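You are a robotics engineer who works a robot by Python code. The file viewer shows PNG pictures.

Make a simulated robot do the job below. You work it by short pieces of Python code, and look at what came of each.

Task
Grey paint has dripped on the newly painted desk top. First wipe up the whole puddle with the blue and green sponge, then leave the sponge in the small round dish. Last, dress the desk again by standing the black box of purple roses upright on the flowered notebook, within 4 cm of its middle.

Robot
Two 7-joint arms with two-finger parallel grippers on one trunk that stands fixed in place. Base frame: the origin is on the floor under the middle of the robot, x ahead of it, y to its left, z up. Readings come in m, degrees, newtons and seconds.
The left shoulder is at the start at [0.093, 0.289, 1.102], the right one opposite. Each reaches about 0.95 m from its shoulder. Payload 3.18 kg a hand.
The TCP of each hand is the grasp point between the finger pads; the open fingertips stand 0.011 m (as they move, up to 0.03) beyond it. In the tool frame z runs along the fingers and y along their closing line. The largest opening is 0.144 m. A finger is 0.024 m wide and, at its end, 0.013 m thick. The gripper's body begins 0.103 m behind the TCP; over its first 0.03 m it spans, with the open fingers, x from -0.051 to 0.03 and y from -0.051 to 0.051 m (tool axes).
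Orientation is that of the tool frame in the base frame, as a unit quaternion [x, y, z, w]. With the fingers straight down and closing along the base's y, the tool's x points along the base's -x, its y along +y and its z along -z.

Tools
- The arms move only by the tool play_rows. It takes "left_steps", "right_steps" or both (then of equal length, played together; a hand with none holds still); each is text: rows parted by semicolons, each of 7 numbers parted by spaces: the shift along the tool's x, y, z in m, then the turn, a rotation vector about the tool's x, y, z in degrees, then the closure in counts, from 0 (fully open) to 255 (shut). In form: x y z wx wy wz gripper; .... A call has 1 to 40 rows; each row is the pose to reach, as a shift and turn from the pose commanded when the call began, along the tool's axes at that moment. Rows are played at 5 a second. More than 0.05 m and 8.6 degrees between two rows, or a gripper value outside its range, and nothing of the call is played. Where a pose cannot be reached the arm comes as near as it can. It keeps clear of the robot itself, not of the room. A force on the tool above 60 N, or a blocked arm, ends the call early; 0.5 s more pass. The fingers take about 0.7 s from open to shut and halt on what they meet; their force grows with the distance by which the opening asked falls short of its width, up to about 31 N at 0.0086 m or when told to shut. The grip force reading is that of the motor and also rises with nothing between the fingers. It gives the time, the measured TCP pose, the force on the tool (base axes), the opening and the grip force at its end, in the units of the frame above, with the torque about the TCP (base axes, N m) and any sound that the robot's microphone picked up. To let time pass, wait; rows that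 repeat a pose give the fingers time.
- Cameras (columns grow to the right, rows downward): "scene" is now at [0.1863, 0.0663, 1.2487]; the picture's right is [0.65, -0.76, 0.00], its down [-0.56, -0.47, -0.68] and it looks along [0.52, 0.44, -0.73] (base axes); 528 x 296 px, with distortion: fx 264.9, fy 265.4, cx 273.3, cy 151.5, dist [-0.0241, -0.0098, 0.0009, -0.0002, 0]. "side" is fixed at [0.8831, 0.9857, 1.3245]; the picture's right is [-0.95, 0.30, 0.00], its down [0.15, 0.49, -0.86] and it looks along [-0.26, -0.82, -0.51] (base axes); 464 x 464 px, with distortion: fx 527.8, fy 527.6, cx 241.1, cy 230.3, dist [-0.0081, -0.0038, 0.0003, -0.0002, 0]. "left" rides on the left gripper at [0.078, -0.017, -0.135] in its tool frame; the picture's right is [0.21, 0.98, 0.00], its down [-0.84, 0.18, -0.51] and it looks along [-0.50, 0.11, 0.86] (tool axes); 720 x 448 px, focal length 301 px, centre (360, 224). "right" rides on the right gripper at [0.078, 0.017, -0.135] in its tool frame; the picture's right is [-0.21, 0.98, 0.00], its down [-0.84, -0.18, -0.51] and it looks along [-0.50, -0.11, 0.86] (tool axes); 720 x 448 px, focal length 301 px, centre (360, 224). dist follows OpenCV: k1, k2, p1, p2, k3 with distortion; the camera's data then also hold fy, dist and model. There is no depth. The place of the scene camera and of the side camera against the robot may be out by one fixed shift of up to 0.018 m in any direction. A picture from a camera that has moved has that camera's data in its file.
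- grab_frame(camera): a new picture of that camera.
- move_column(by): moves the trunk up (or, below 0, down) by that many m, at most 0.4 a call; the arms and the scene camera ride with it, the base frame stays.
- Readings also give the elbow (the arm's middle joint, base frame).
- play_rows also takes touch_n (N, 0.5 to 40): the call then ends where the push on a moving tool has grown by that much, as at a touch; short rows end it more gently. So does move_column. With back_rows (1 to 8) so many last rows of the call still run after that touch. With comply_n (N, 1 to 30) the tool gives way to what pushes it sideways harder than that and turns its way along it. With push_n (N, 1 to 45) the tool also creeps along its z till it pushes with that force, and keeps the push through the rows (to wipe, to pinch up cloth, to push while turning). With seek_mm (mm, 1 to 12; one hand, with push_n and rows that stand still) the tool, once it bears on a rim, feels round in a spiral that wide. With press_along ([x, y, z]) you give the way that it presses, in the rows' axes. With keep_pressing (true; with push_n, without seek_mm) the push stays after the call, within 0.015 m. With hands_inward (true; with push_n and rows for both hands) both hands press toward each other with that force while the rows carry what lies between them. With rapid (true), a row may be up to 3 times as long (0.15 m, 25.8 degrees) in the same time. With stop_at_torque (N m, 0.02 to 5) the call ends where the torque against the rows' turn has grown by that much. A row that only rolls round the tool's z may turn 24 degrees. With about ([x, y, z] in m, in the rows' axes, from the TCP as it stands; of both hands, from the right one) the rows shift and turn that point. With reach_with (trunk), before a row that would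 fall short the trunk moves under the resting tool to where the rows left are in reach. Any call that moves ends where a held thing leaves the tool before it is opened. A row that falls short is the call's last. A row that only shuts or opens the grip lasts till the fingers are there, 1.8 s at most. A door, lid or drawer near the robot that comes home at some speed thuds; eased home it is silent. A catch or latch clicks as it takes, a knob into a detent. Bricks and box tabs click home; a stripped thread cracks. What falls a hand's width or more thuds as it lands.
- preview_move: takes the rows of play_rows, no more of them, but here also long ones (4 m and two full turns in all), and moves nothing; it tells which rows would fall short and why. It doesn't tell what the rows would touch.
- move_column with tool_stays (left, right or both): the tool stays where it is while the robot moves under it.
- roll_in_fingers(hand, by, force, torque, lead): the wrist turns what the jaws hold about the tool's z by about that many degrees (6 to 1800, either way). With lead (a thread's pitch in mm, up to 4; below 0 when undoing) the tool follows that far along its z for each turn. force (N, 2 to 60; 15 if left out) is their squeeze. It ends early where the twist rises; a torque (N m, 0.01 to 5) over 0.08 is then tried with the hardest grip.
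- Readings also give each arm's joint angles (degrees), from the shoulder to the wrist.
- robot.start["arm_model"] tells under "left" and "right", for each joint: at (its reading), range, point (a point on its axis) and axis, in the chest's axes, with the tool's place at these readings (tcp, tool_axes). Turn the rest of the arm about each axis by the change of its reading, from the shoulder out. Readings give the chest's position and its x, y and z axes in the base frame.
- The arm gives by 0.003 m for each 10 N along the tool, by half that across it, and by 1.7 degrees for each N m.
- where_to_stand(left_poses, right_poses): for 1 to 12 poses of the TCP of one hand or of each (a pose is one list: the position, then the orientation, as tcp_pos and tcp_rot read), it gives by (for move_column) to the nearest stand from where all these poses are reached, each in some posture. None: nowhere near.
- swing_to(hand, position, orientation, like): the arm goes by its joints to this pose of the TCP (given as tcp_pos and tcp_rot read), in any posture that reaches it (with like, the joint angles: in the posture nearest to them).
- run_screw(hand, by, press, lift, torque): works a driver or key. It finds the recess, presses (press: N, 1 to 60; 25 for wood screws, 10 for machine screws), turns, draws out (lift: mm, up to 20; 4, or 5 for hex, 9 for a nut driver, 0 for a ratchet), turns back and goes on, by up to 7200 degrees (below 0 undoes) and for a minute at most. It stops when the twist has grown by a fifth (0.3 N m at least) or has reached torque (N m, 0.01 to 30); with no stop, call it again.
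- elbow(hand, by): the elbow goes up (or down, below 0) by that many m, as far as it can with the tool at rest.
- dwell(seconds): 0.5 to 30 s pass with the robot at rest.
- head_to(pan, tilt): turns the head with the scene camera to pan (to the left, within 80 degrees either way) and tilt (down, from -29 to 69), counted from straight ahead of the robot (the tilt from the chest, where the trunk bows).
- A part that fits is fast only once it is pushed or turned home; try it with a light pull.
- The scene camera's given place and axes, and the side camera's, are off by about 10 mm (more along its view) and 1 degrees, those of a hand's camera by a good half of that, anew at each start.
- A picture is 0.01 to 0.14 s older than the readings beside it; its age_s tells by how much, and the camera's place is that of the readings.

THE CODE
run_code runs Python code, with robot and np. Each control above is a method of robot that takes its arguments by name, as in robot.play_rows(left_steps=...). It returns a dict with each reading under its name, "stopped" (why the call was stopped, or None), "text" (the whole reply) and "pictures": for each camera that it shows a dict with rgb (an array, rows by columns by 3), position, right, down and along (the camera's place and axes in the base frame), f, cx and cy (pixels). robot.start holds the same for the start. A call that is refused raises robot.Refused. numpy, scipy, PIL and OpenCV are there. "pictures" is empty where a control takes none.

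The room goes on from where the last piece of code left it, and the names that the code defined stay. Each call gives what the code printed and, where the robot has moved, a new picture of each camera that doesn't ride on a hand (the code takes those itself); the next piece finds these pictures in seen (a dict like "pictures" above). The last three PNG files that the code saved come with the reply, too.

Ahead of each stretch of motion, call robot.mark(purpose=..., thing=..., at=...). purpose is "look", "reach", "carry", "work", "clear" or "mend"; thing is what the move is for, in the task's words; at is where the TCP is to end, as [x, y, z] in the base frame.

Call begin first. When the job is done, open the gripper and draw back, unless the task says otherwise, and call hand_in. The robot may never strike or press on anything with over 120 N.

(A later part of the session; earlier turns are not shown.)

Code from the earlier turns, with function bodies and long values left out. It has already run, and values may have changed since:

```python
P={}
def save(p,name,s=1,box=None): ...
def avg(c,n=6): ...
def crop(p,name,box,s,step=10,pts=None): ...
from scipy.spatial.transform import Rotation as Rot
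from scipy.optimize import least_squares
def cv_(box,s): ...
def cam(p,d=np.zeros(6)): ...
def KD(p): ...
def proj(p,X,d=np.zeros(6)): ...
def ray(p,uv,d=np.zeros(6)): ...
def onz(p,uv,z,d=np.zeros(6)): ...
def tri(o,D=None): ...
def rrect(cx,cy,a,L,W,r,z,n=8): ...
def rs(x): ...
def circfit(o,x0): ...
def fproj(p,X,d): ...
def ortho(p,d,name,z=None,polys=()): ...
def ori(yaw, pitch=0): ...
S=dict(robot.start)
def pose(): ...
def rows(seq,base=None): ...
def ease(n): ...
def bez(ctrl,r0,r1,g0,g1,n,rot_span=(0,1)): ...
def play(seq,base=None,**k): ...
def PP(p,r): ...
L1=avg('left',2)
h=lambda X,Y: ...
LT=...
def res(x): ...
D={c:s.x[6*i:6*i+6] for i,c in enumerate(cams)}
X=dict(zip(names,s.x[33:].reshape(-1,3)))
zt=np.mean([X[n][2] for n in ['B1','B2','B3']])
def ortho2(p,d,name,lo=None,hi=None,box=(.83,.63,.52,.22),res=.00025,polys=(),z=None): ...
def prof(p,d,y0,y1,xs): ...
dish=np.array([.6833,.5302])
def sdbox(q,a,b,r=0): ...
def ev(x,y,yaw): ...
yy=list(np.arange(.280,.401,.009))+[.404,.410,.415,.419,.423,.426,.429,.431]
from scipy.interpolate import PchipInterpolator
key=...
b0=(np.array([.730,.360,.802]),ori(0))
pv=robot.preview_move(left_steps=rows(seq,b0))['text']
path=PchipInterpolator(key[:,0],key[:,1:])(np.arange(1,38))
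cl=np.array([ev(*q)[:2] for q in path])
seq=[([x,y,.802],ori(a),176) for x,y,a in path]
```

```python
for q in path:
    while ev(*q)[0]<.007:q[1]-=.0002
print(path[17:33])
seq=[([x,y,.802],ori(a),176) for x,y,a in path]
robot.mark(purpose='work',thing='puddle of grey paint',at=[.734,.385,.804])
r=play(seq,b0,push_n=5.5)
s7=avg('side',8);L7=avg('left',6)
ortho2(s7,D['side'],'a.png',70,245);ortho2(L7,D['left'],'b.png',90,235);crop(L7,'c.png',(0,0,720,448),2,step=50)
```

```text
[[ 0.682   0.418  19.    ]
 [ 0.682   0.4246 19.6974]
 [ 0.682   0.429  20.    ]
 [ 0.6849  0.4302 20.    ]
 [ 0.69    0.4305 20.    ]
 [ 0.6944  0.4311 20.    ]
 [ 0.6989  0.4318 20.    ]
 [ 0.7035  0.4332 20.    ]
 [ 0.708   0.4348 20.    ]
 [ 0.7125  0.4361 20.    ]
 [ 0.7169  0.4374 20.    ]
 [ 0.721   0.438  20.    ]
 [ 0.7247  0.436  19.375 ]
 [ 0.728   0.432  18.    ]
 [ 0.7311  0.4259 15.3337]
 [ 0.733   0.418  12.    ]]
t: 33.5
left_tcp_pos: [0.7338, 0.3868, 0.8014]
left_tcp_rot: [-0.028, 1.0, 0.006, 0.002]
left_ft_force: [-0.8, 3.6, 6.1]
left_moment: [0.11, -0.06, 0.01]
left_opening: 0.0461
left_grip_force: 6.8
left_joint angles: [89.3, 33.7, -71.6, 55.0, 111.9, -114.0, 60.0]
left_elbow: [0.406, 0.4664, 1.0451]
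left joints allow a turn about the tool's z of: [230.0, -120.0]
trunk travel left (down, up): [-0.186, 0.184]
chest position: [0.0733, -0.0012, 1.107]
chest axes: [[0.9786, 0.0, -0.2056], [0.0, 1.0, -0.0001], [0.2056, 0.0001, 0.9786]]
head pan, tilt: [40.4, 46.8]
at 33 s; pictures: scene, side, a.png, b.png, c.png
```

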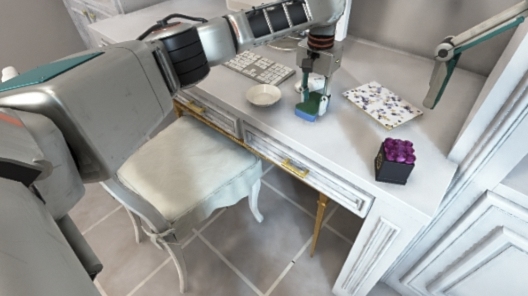

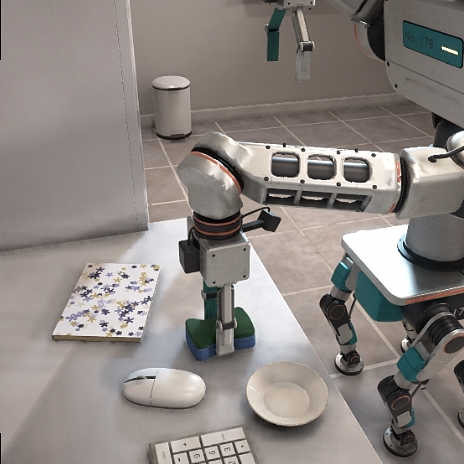

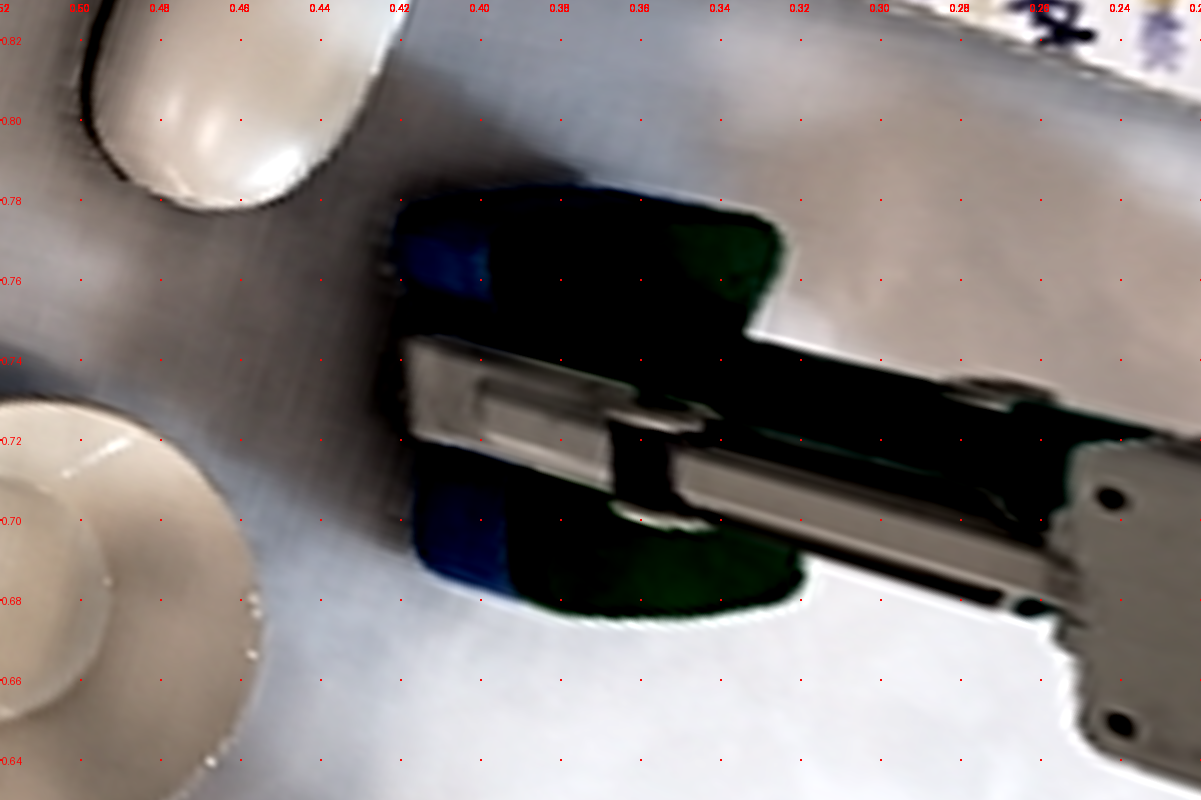

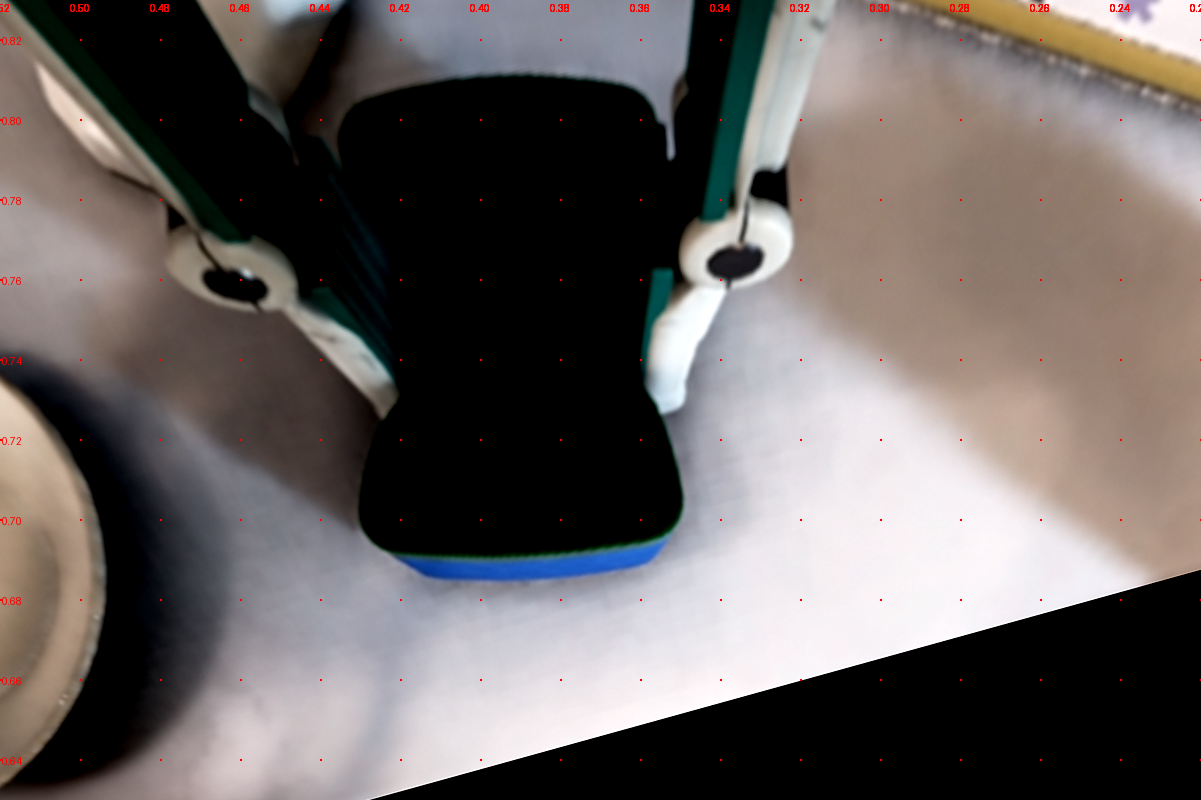

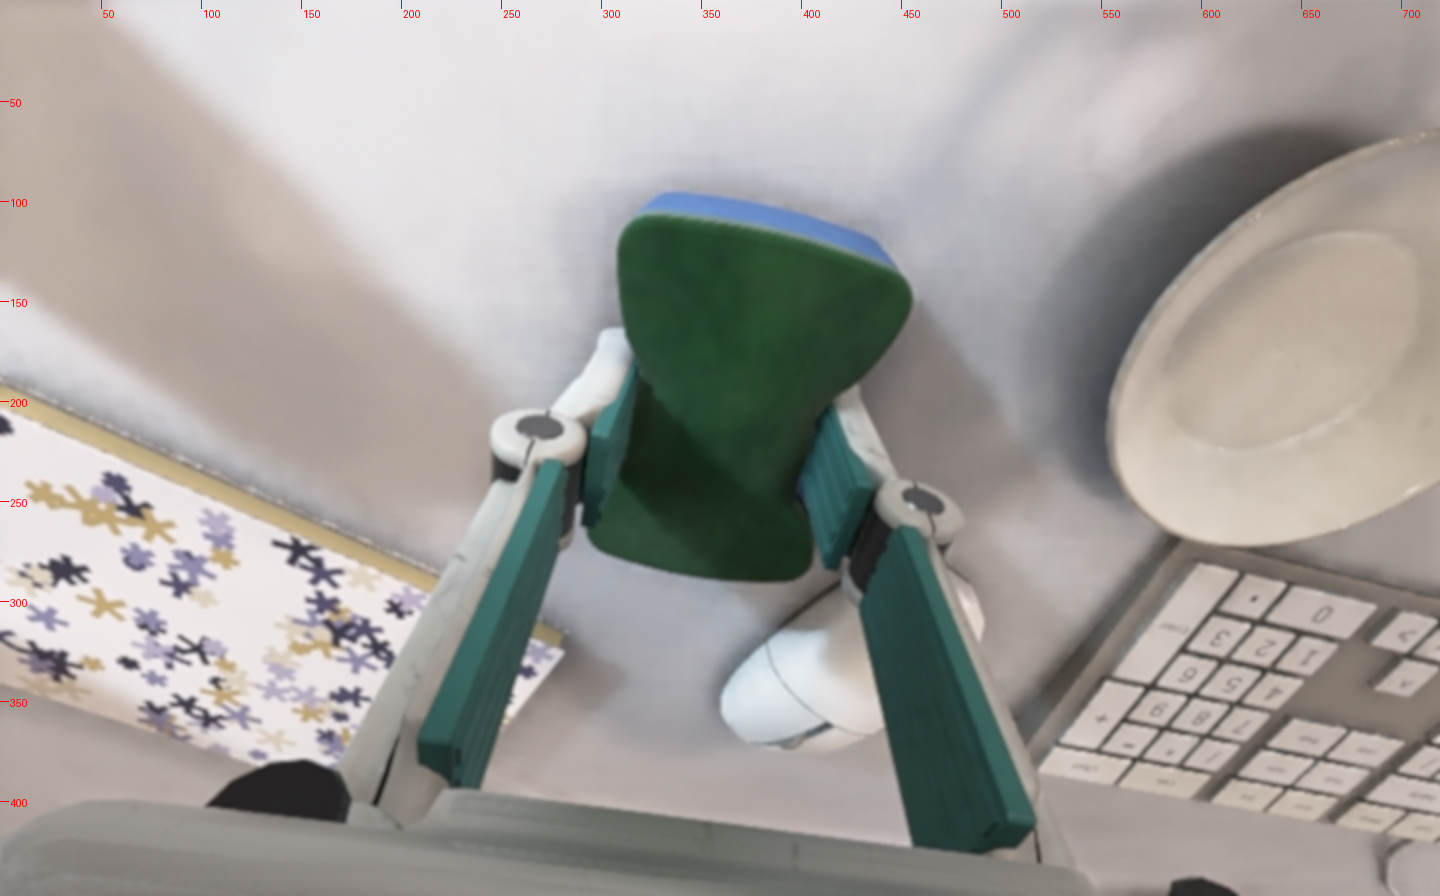

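```python
b0=(np.array([.734,.385,.800]),ori(3))
d1=np.array([.6833,.5302,.845])
robot.mark(purpose='carry',thing='blue and green sponge',at=[.6833,.5302,.827])
seq=bez([b0[0],b0[0]+[0,0,.07],d1+[.01,-.03,.035],d1],ori(3),ori(3),176,176,10)
r=play(seq,b0)
s8=avg('side',8);L8=avg('left',6);c8=avg('scene',8)
ortho2(c8,D['scene'],'a.png',90,245);ortho2(L8,D['left'],'b.png',110,245);crop(L8,'c.png',(0,0,720,448),2,step=50)
```

```text
t: 36.0
left_tcp_pos: [0.6841, 0.5301, 0.8438]
left_tcp_rot: [-0.027, 1.0, 0.0, -0.001]
left_ft_force: [-0.3, 0.6, -0.3]
left_moment: [-0.04, -0.02, -0.01]
left_opening: 0.0461
left_grip_force: 6.5
left_joint angles: [90.0, 49.2, -67.8, 59.5, 117.6, -120.2, 52.0]
left_elbow: [0.3498, 0.5461, 1.0608]
left joints allow a turn about the tool's z of: [230.0, -130.0]
trunk travel left (down, up): [-0.186, 0.184]
chest position: [0.0738, -0.0014, 1.1069]
chest axes: [[0.9785, 0.0001, -0.2062], [-0.0001, 1.0, 0.0001], [0.2062, -0.0001, 0.9785]]
head pan, tilt: [40.4, 46.8]
at 36 s; pictures: scene, side, a.png, b.png, c.png
```

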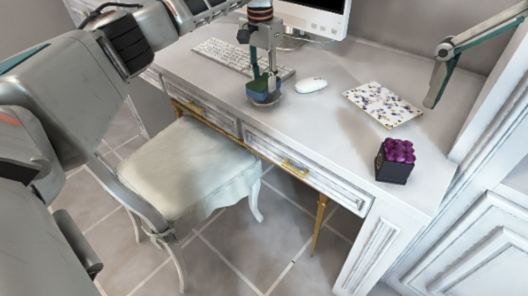

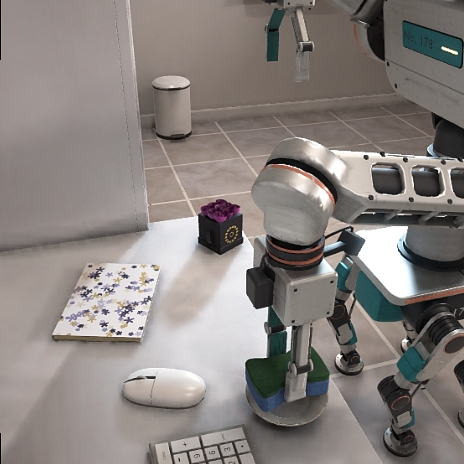

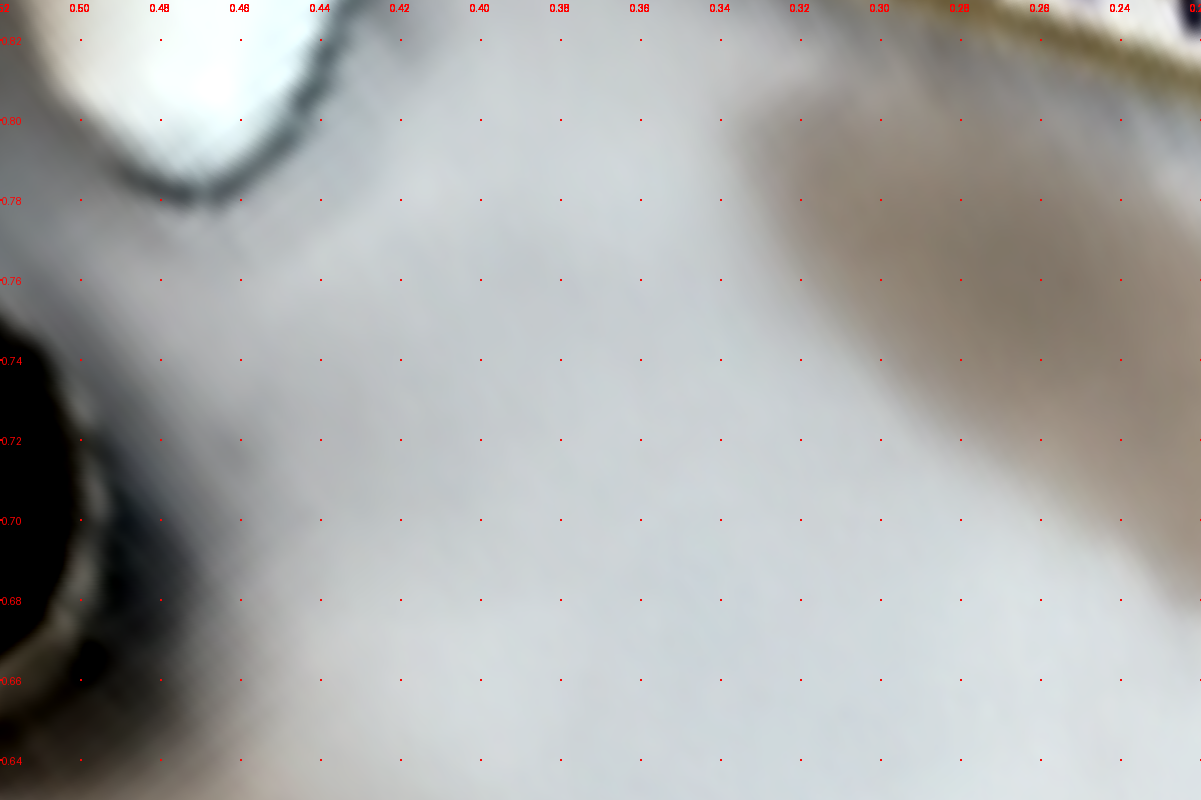

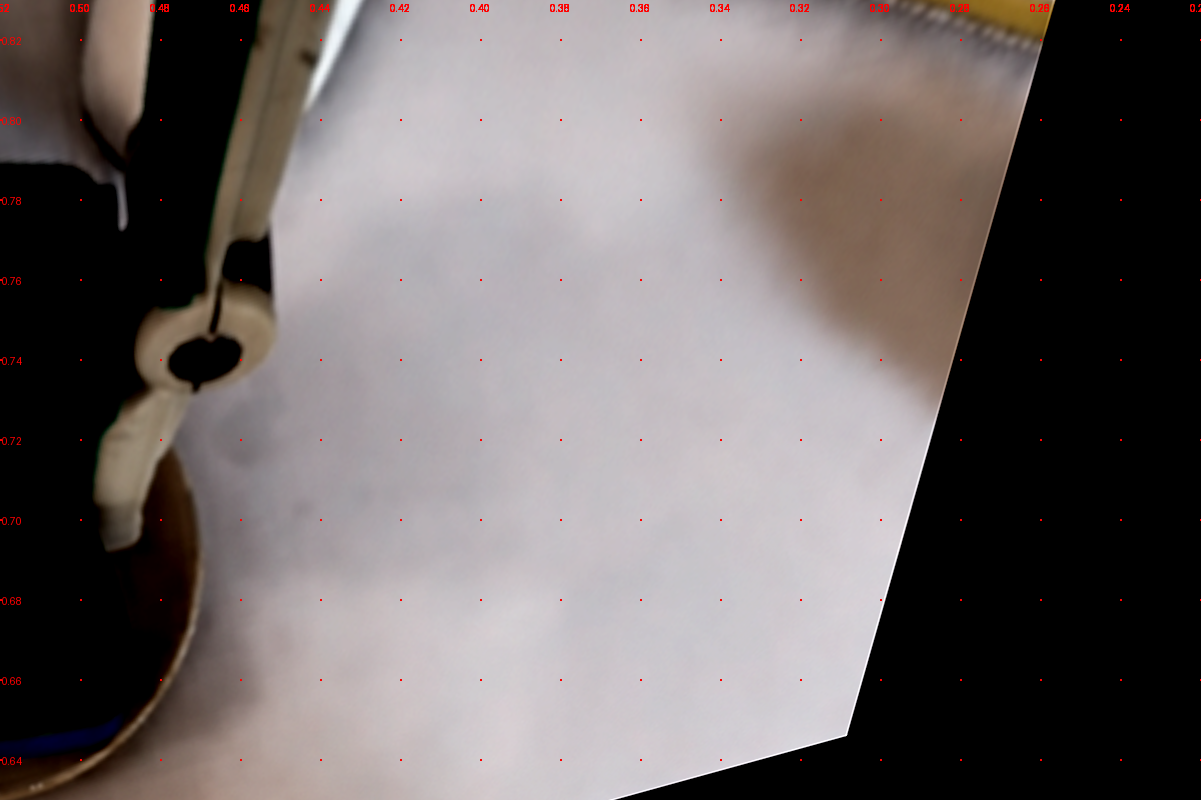

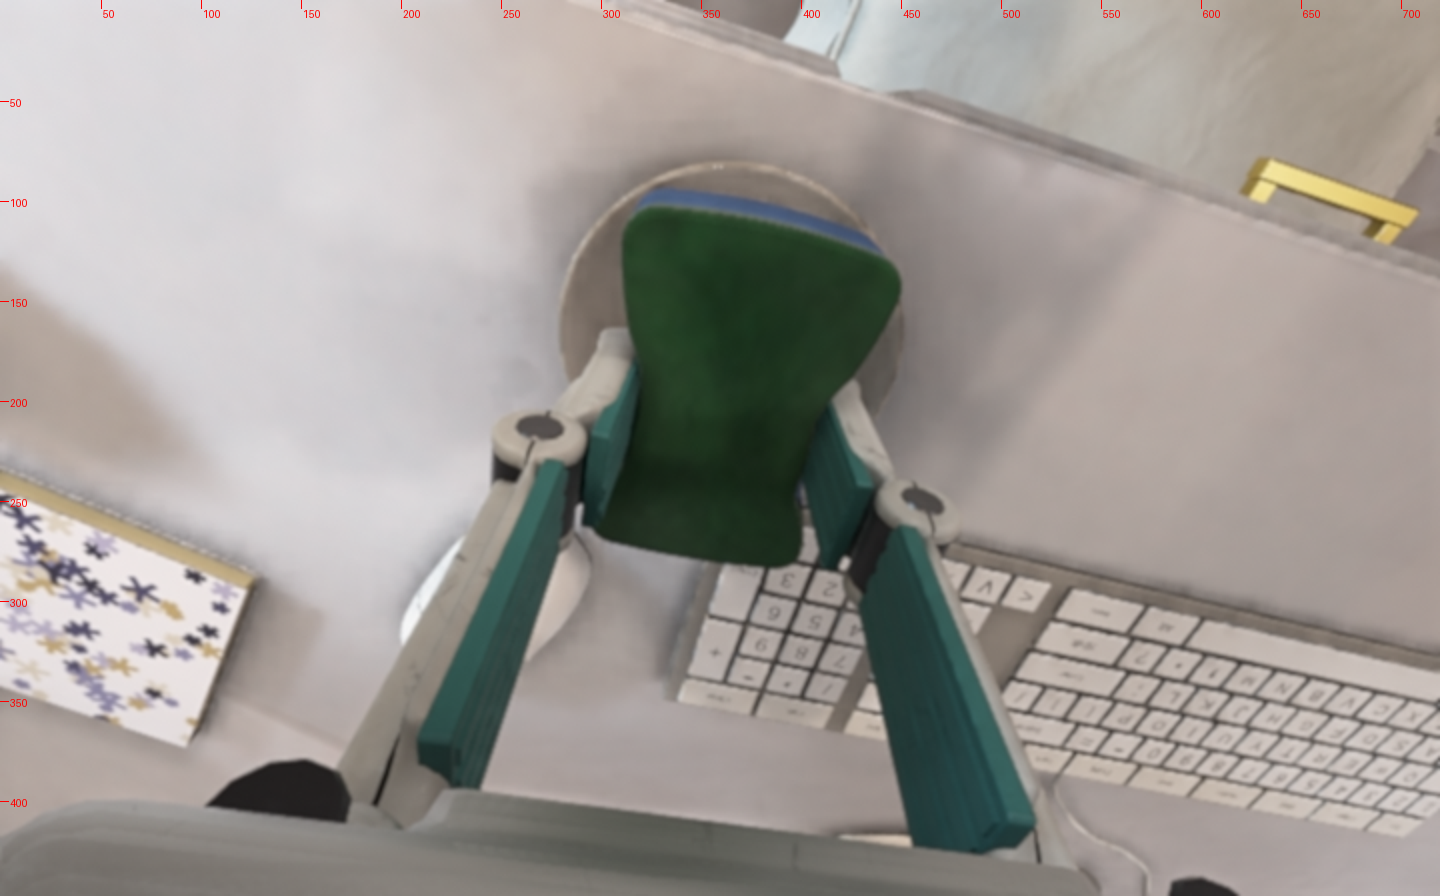

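```python
P['L8']=L8;D['L8']=D['left']
q=onz(L8,[h(*a) for a in [(559,320),(567,375),(600,215),(720,161),(820,188),(904,320),(881,412)]],.7903,D['left'])
f=least_squares(lambda x:np.linalg.norm(q[:,:2]-x[:2],axis=1)-x[2],[.68,.53,.054]);print(f.x,f.fun)
c=(f.x[:2]+dish)/2
d2=np.r_[c,.8235]
assert np.linalg.norm(c-dish)<.004
r=play(bez([d1,d2],ori(3),ori(3),176,176,5),(d1,ori(3)),touch_n=2.0)
crop(avg('side',3),'a.png',(230,320,350,440),8);crop(avg('left',2),'c.png',(0,0,720,448),2,step=50)
```

```text
[0.6816 0.5287 0.0546] [-0.0002 -0.0005  0.0009  0.0002 -0.0008 -0.0001  0.0005]
t: 37.8
left_tcp_pos: [0.6832, 0.5287, 0.826]
left_tcp_rot: [-0.027, 1.0, 0.0, -0.001]
left_ft_force: [0.2, -0.2, 1.6]
left_moment: [0.03, -0.01, -0.02]
left_opening: 0.0461
left_grip_force: 6.9
left_joint angles: [88.0, 49.4, -67.5, 60.0, 115.8, -117.7, 50.8]
left_elbow: [0.3469, 0.545, 1.0524]
left joints allow a turn about the tool's z of: [230.0, -130.0]
trunk travel left (down, up): [-0.186, 0.183]
chest position: [0.0737, -0.0014, 1.1069]
chest axes: [[0.9785, 0.0, -0.2062], [0.0, 1.0, 0.0001], [0.2062, -0.0001, 0.9785]]
head pan, tilt: [40.4, 46.8]
stopped in row 5 (left hand): the force on the tool changed by as much as was asked; the commanded pose now lies on the row's line, as far along as the tool got
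at 38 s; pictures: scene, side, a.png, c.png
```

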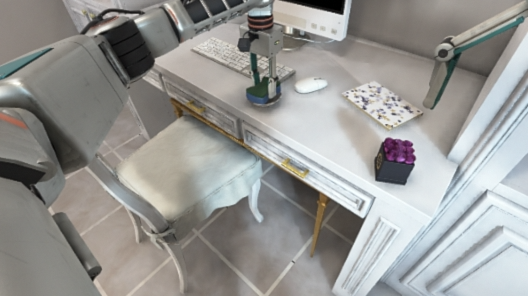

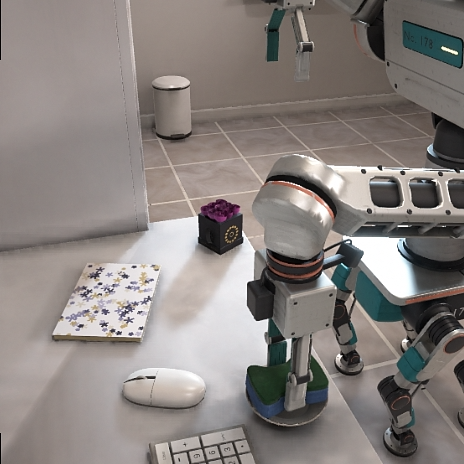

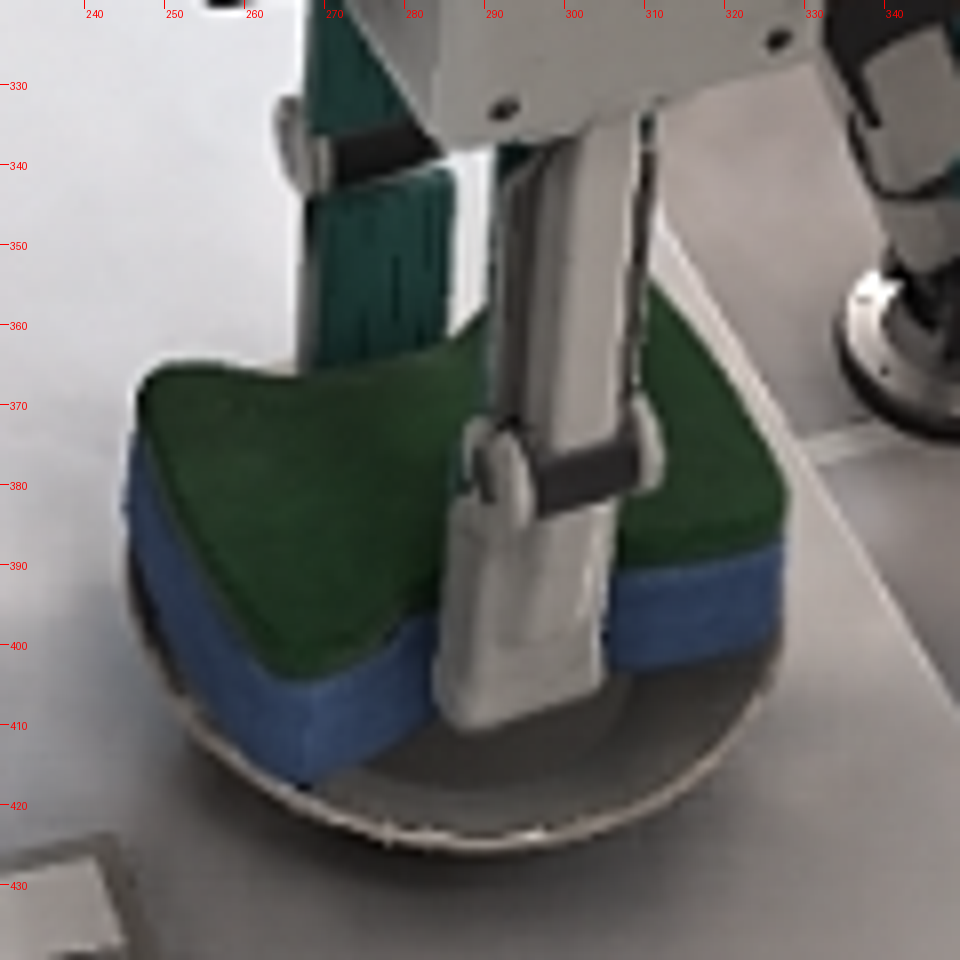

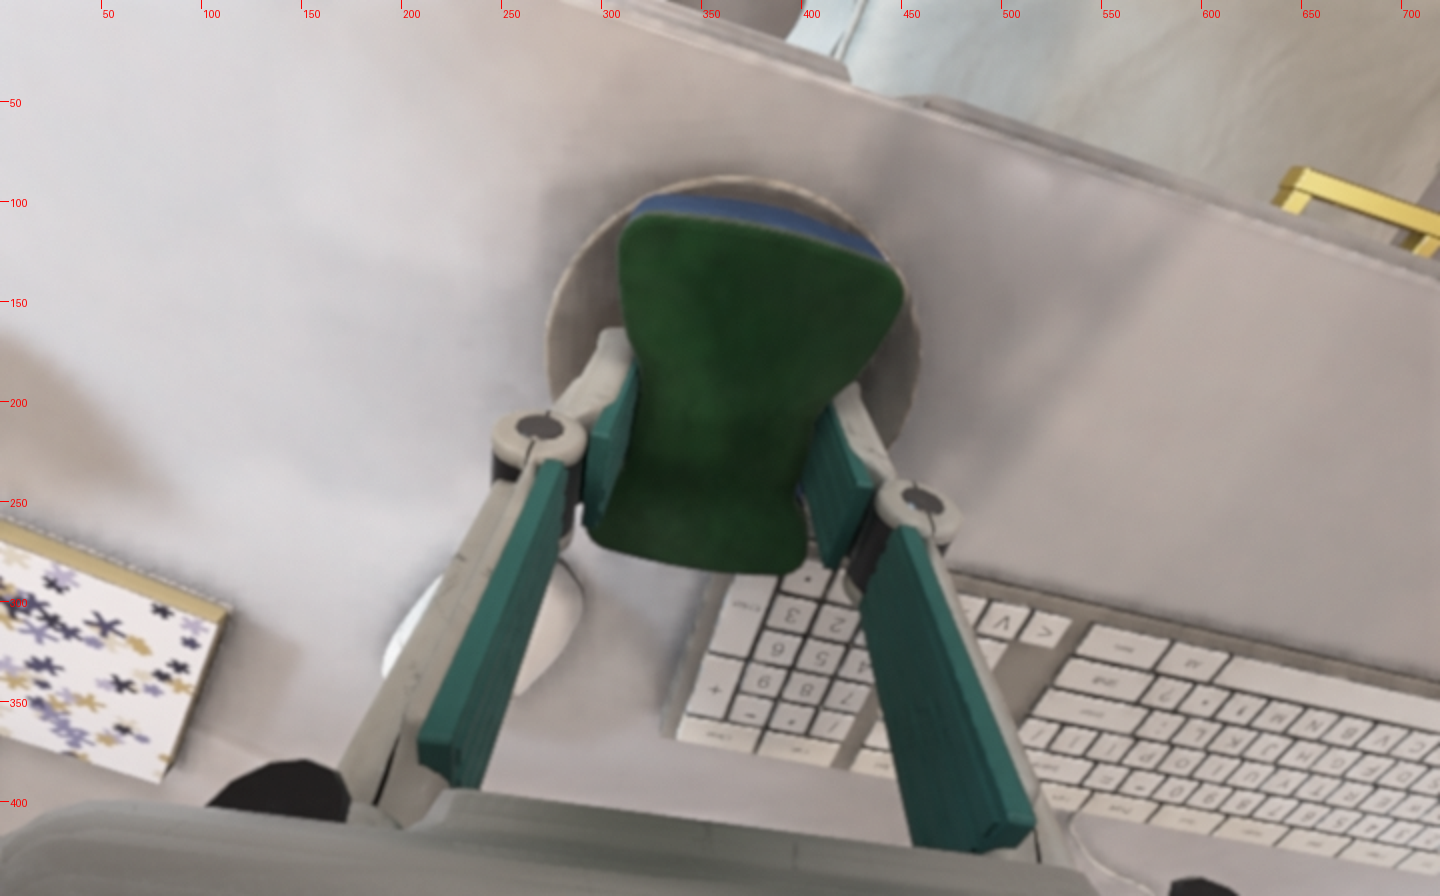

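```python
def onx(uv,x):
    C,v=ray(LT,uv,D['left']);return C+v*((x-C[0])/v[:,0])[:,None]
print('opening .0509 pad rear',onx([h(596,432),h(876,484)],.0116))
print('link inner front edge',onx([h(551,461),h(448,735),h(905,530),h(988,828)],.010))
print('link inner rear edge',onx([h(548,540),h(872,600)],-.010))
Bc=(X['B2']+X['B3'])/2;e1=X['B2']-X['B1'];e2=X['B3']-X['B1'];byaw=(np.degrees(np.arctan2(e1[1],e1[0]))+np.degrees(np.arctan2(e2[1],e2[0]))+90)/2
Nc=np.mean([X[n] for n in ['N1','N2','N3','N4']],0);print(Bc,byaw,np.linalg.norm(e1),np.linalg.norm(e2),Nc)
pts=np.r_[rrect(Bc[0],Bc[1],np.radians(byaw),.059,.059,.0001,.833,1),rrect(Bc[0],Bc[1],np.radians(byaw),.055,.055,.01,.85,5)]
crop(P['side'],'a.png',(190,190,250,260),12,pts=proj(P['side'],pts,D['side']));crop(L1,'b.png',(0,70,230,250),5,pts=proj(L1,pts,D['L1']));crop(P['right'],'c.png',(410,165,500,255),10,pts=proj(P['right'],pts,D['right']))
```

```text
opening .0509 pad rear [[ 0.0116 -0.0278 -0.0262]
 [ 0.0116  0.0287 -0.0256]]
link inner front edge [[ 0.01   -0.0337 -0.0364]
 [ 0.01   -0.0311 -0.089 ]
 [ 0.01    0.0322 -0.0375]
 [ 0.01    0.0271 -0.0912]]
link inner rear edge [[-0.01   -0.0334 -0.0342]
 [-0.01    0.0334 -0.0355]]
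[0.6597 0.1177 0.7668] 28.867397726826635 0.06244761119546466 0.06312261020410687 [0.8812 0.2455 0.7783]
at 38 s; pictures: a.png, b.png, c.png
```

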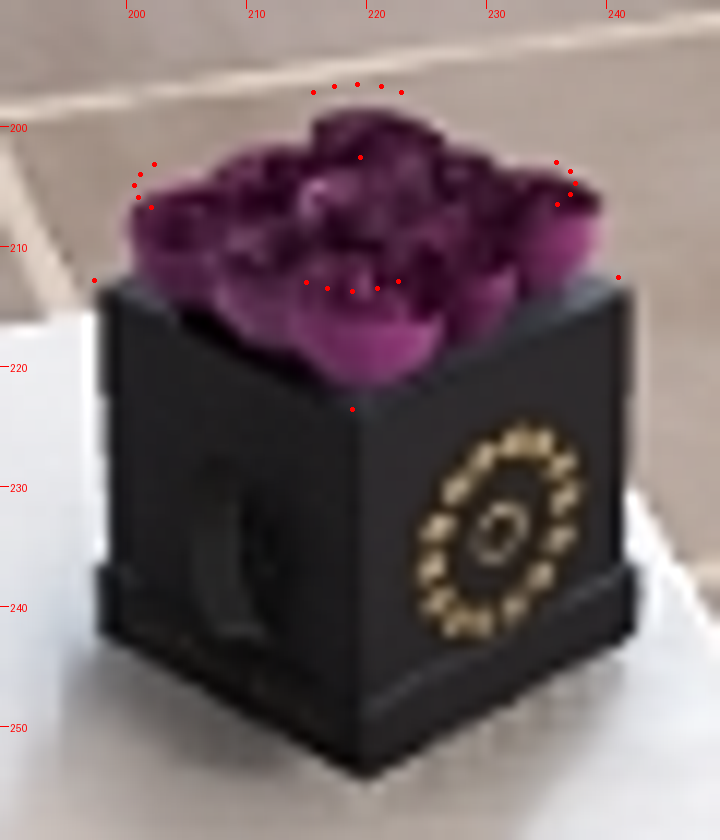

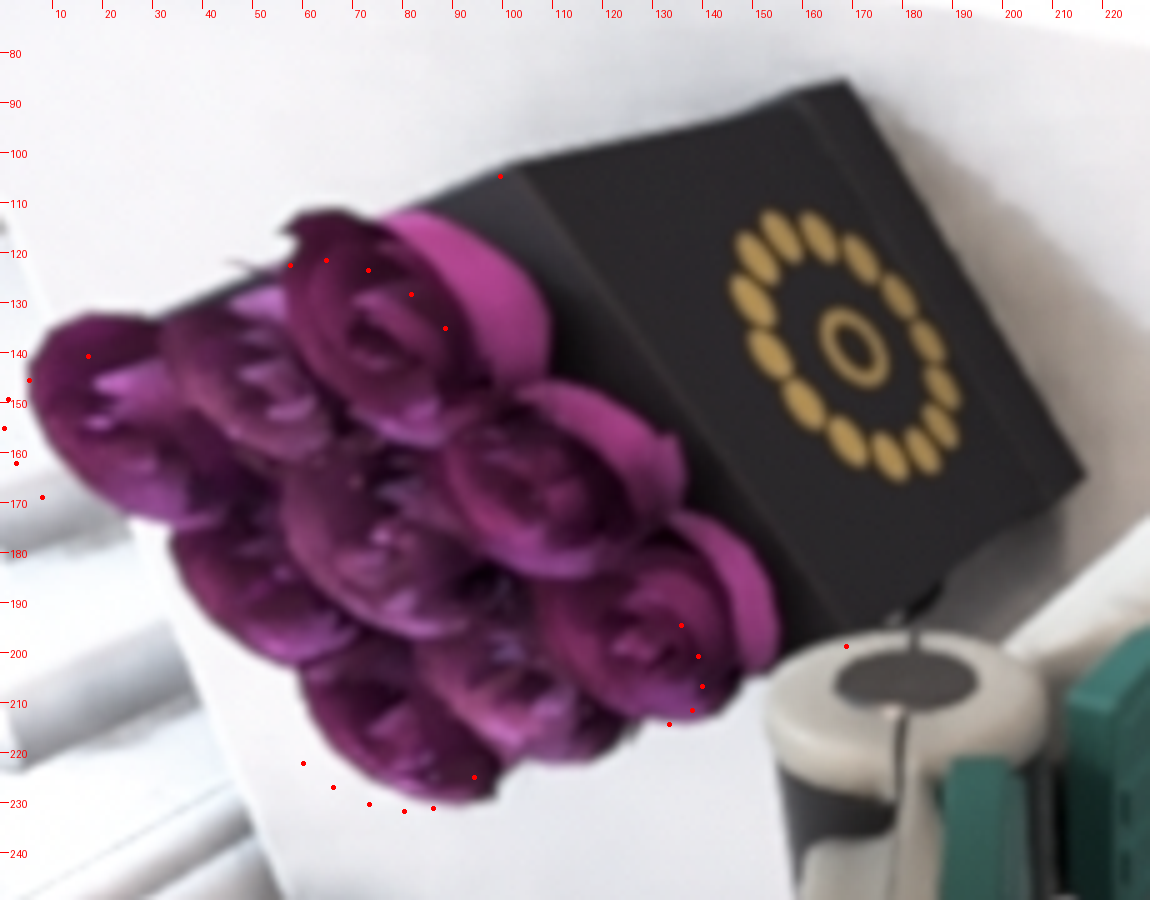

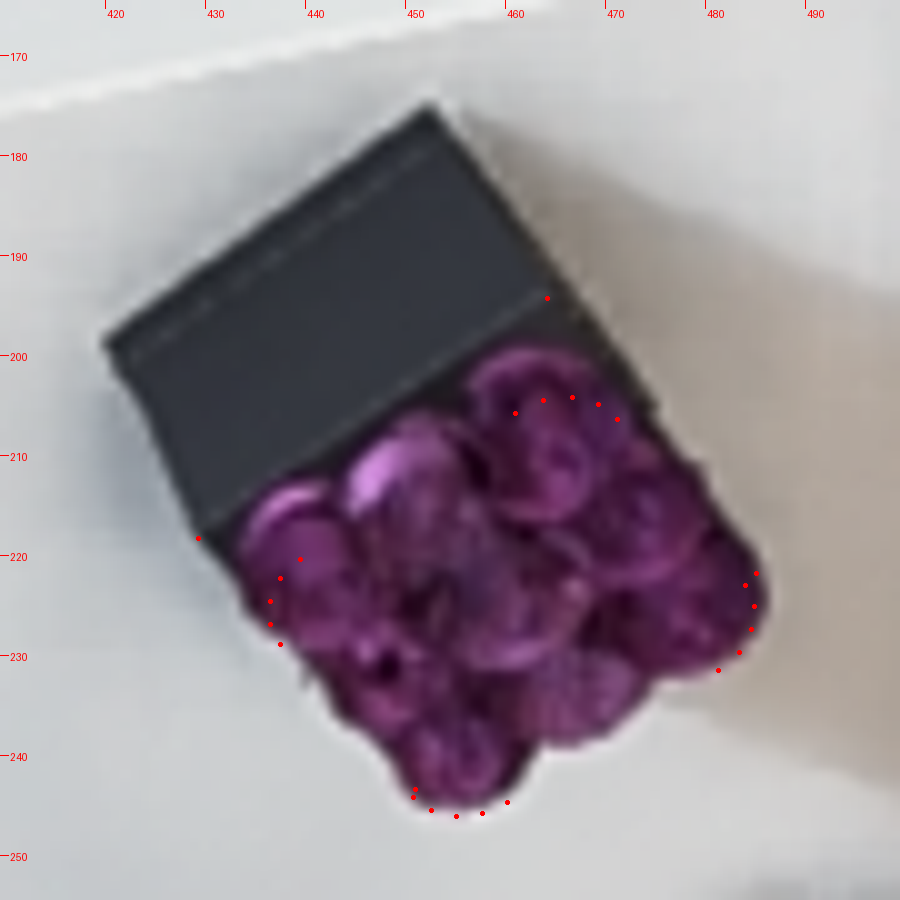

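```python
PIT=35;Rg=ori(byaw,PIT);hz=np.array([np.cos(np.radians(byaw)),np.sin(np.radians(byaw)),0])
gb=np.r_[Bc[:2],.815]-.003*hz;pre=gb-.08*Rg.apply([0,0,1])
b0=(np.r_[c,.8255],ori(3));up=b0[0]+[0,0,.05]
rel=[(b0[0],ori(3),100),(b0[0]+[0,0,.012],ori(3),100),(b0[0]+[0,0,.032],ori(3),100),(up,ori(3),95)]
reach=bez([up,up+[0,-.02,.08],pre+[-.02,.10,.10],pre-.05*Rg.apply([0,0,1]),pre],ori(3),Rg,95,70,16,rot_span=(.05,.9))
rb=(np.array(S['right_tcp_pos']),Rot.from_quat(S['right_tcp_rot']));rt=np.array([.46,-.21,rb[0][2]])
rseq=bez([rb[0],rt],rb[1],rb[1],0,0,9);rseq+=[rseq[-1]]*7
Rp=ori(0,PIT);pl=np.r_[Nc[0]-.003,Nc[1],.815+Nc[2]-zt]
more=[(gb,Rg,70),(gb+[0,0,.06],Rg,70),(pl+[0,0,.05],Rp,70),(pl,Rp,70),(pl-.1*Rp.apply([0,0,1]),Rp,70)]
print(robot.preview_move(left_steps=rows(rel+reach+more,b0),right_steps=rows([(rb[0],rb[1],0)]*4+rseq+[rseq[-1]]*5,rb))['text'])
print(np.array([a[0] for a in reach]),np.linalg.norm(np.diff([a[0] for a in reach],axis=0),axis=1).max())
```

```text
every row is in reach
[[0.6817 0.5239 0.8873]
 [0.6788 0.5097 0.9012]
 [0.6738 0.4875 0.9142]
 [0.6672 0.4589 0.9252]
 [0.6595 0.4256 0.934 ]
 [0.651  0.3888 0.9407]
 [0.6423 0.3495 0.9451]
 [0.6336 0.3091 0.9473]
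 [0.6254 0.2685 0.9471]
 [0.618  0.2289 0.9445]
 [0.6119 0.1913 0.9394]
 [0.6075 0.1571 0.9317]
 [0.6053 0.1277 0.9211]
 [0.6062 0.1053 0.9076]
 [0.611  0.094  0.892 ]
 [0.6169 0.0941 0.8805]] 0.04142110896861126
at 38 s; pictures: scene, side
```

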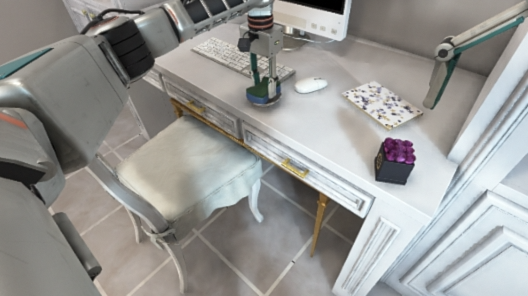

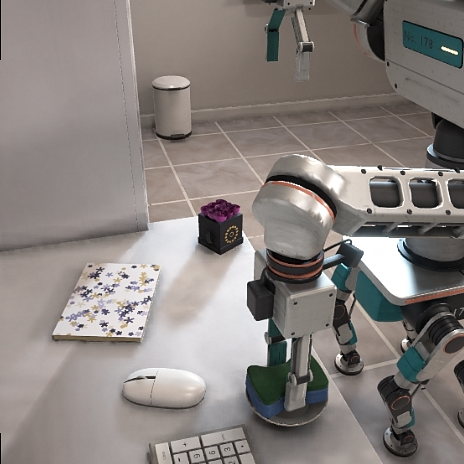

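```python
robot.mark(purpose='clear',thing='blue and green sponge',at=list(up))
r=play(rel,b0)
if r['stopped'] is None:
    robot.mark(purpose='reach',thing='black box of purple roses',at=list(gb))
    r=play(reach,(up,ori(3)),right_steps=rows(rseq,rb));print(r['right_tcp_pos'])
L9=avg('left',3);s9=avg('side',8)
pts=np.r_[rrect(Bc[0],Bc[1],np.radians(byaw),.059,.059,.0001,.833,1),rrect(Bc[0],Bc[1],np.radians(byaw),.0628,.0628,.0001,zt,1)]
crop(L9,'a.png',(0,0,720,448),2,step=50,pts=proj(L9,pts,D['left']));crop(s9,'b.png',(110,260,350,450),5);ortho2(s9,D['side'],'c.png',120,245)
```

```text
t: 39.7
left_tcp_pos: [0.6829, 0.5269, 0.8777]
left_tcp_rot: [-0.026, 1.0, 0.001, 0.0]
left_ft_force: [0.0, -0.4, -0.1]
left_moment: [-0.02, 0.01, 0.01]
left_opening: 0.0898
left_grip_force: 0.0
left_joint angles: [93.1, 49.5, -68.1, 60.2, 121.1, -124.8, 55.2]
left_elbow: [0.3506, 0.548, 1.0781]
left joints allow a turn about the tool's z of: [240.0, -120.0]
trunk travel left (down, up): [-0.186, 0.183]
chest position: [0.0739, -0.0013, 1.1068]
chest axes: [[0.9785, 0.0, -0.2065], [0.0, 1.0, 0.0], [0.2065, 0.0, 0.9785]]
head pan, tilt: [40.4, 46.8]
t: 43.4
left_tcp_pos: [0.6177, 0.0916, 0.8809]
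left_tcp_rot: [-0.236, 0.924, 0.075, 0.291]
left_ft_force: [0.6, 0.5, -0.2]
left_moment: [0.02, -0.01, 0.0]
left_opening: 0.1029
left_grip_force: 0.0
left_joint angles: [105.3, 15.4, -96.4, 104.3, 104.2, -124.6, 159.8]
left_elbow: [0.4498, 0.3559, 1.1178]
left joints allow a turn about the tool's z of: [340.0, -10.0]
right joints allow a turn about the tool's z of: [340.0, -20.0]
trunk travel left (down, up): [-0.186, 0.183]
chest position: [0.0739, -0.0014, 1.1071]
chest axes: [[0.9786, 0.0, -0.2058], [0.0, 1.0, 0.0001], [0.2058, -0.0001, 0.9786]]
head pan, tilt: [40.4, 46.8]
[0.4597, -0.2097, 1.0811]
at 43 s; pictures: scene, side, a.png, b.png, c.png
```

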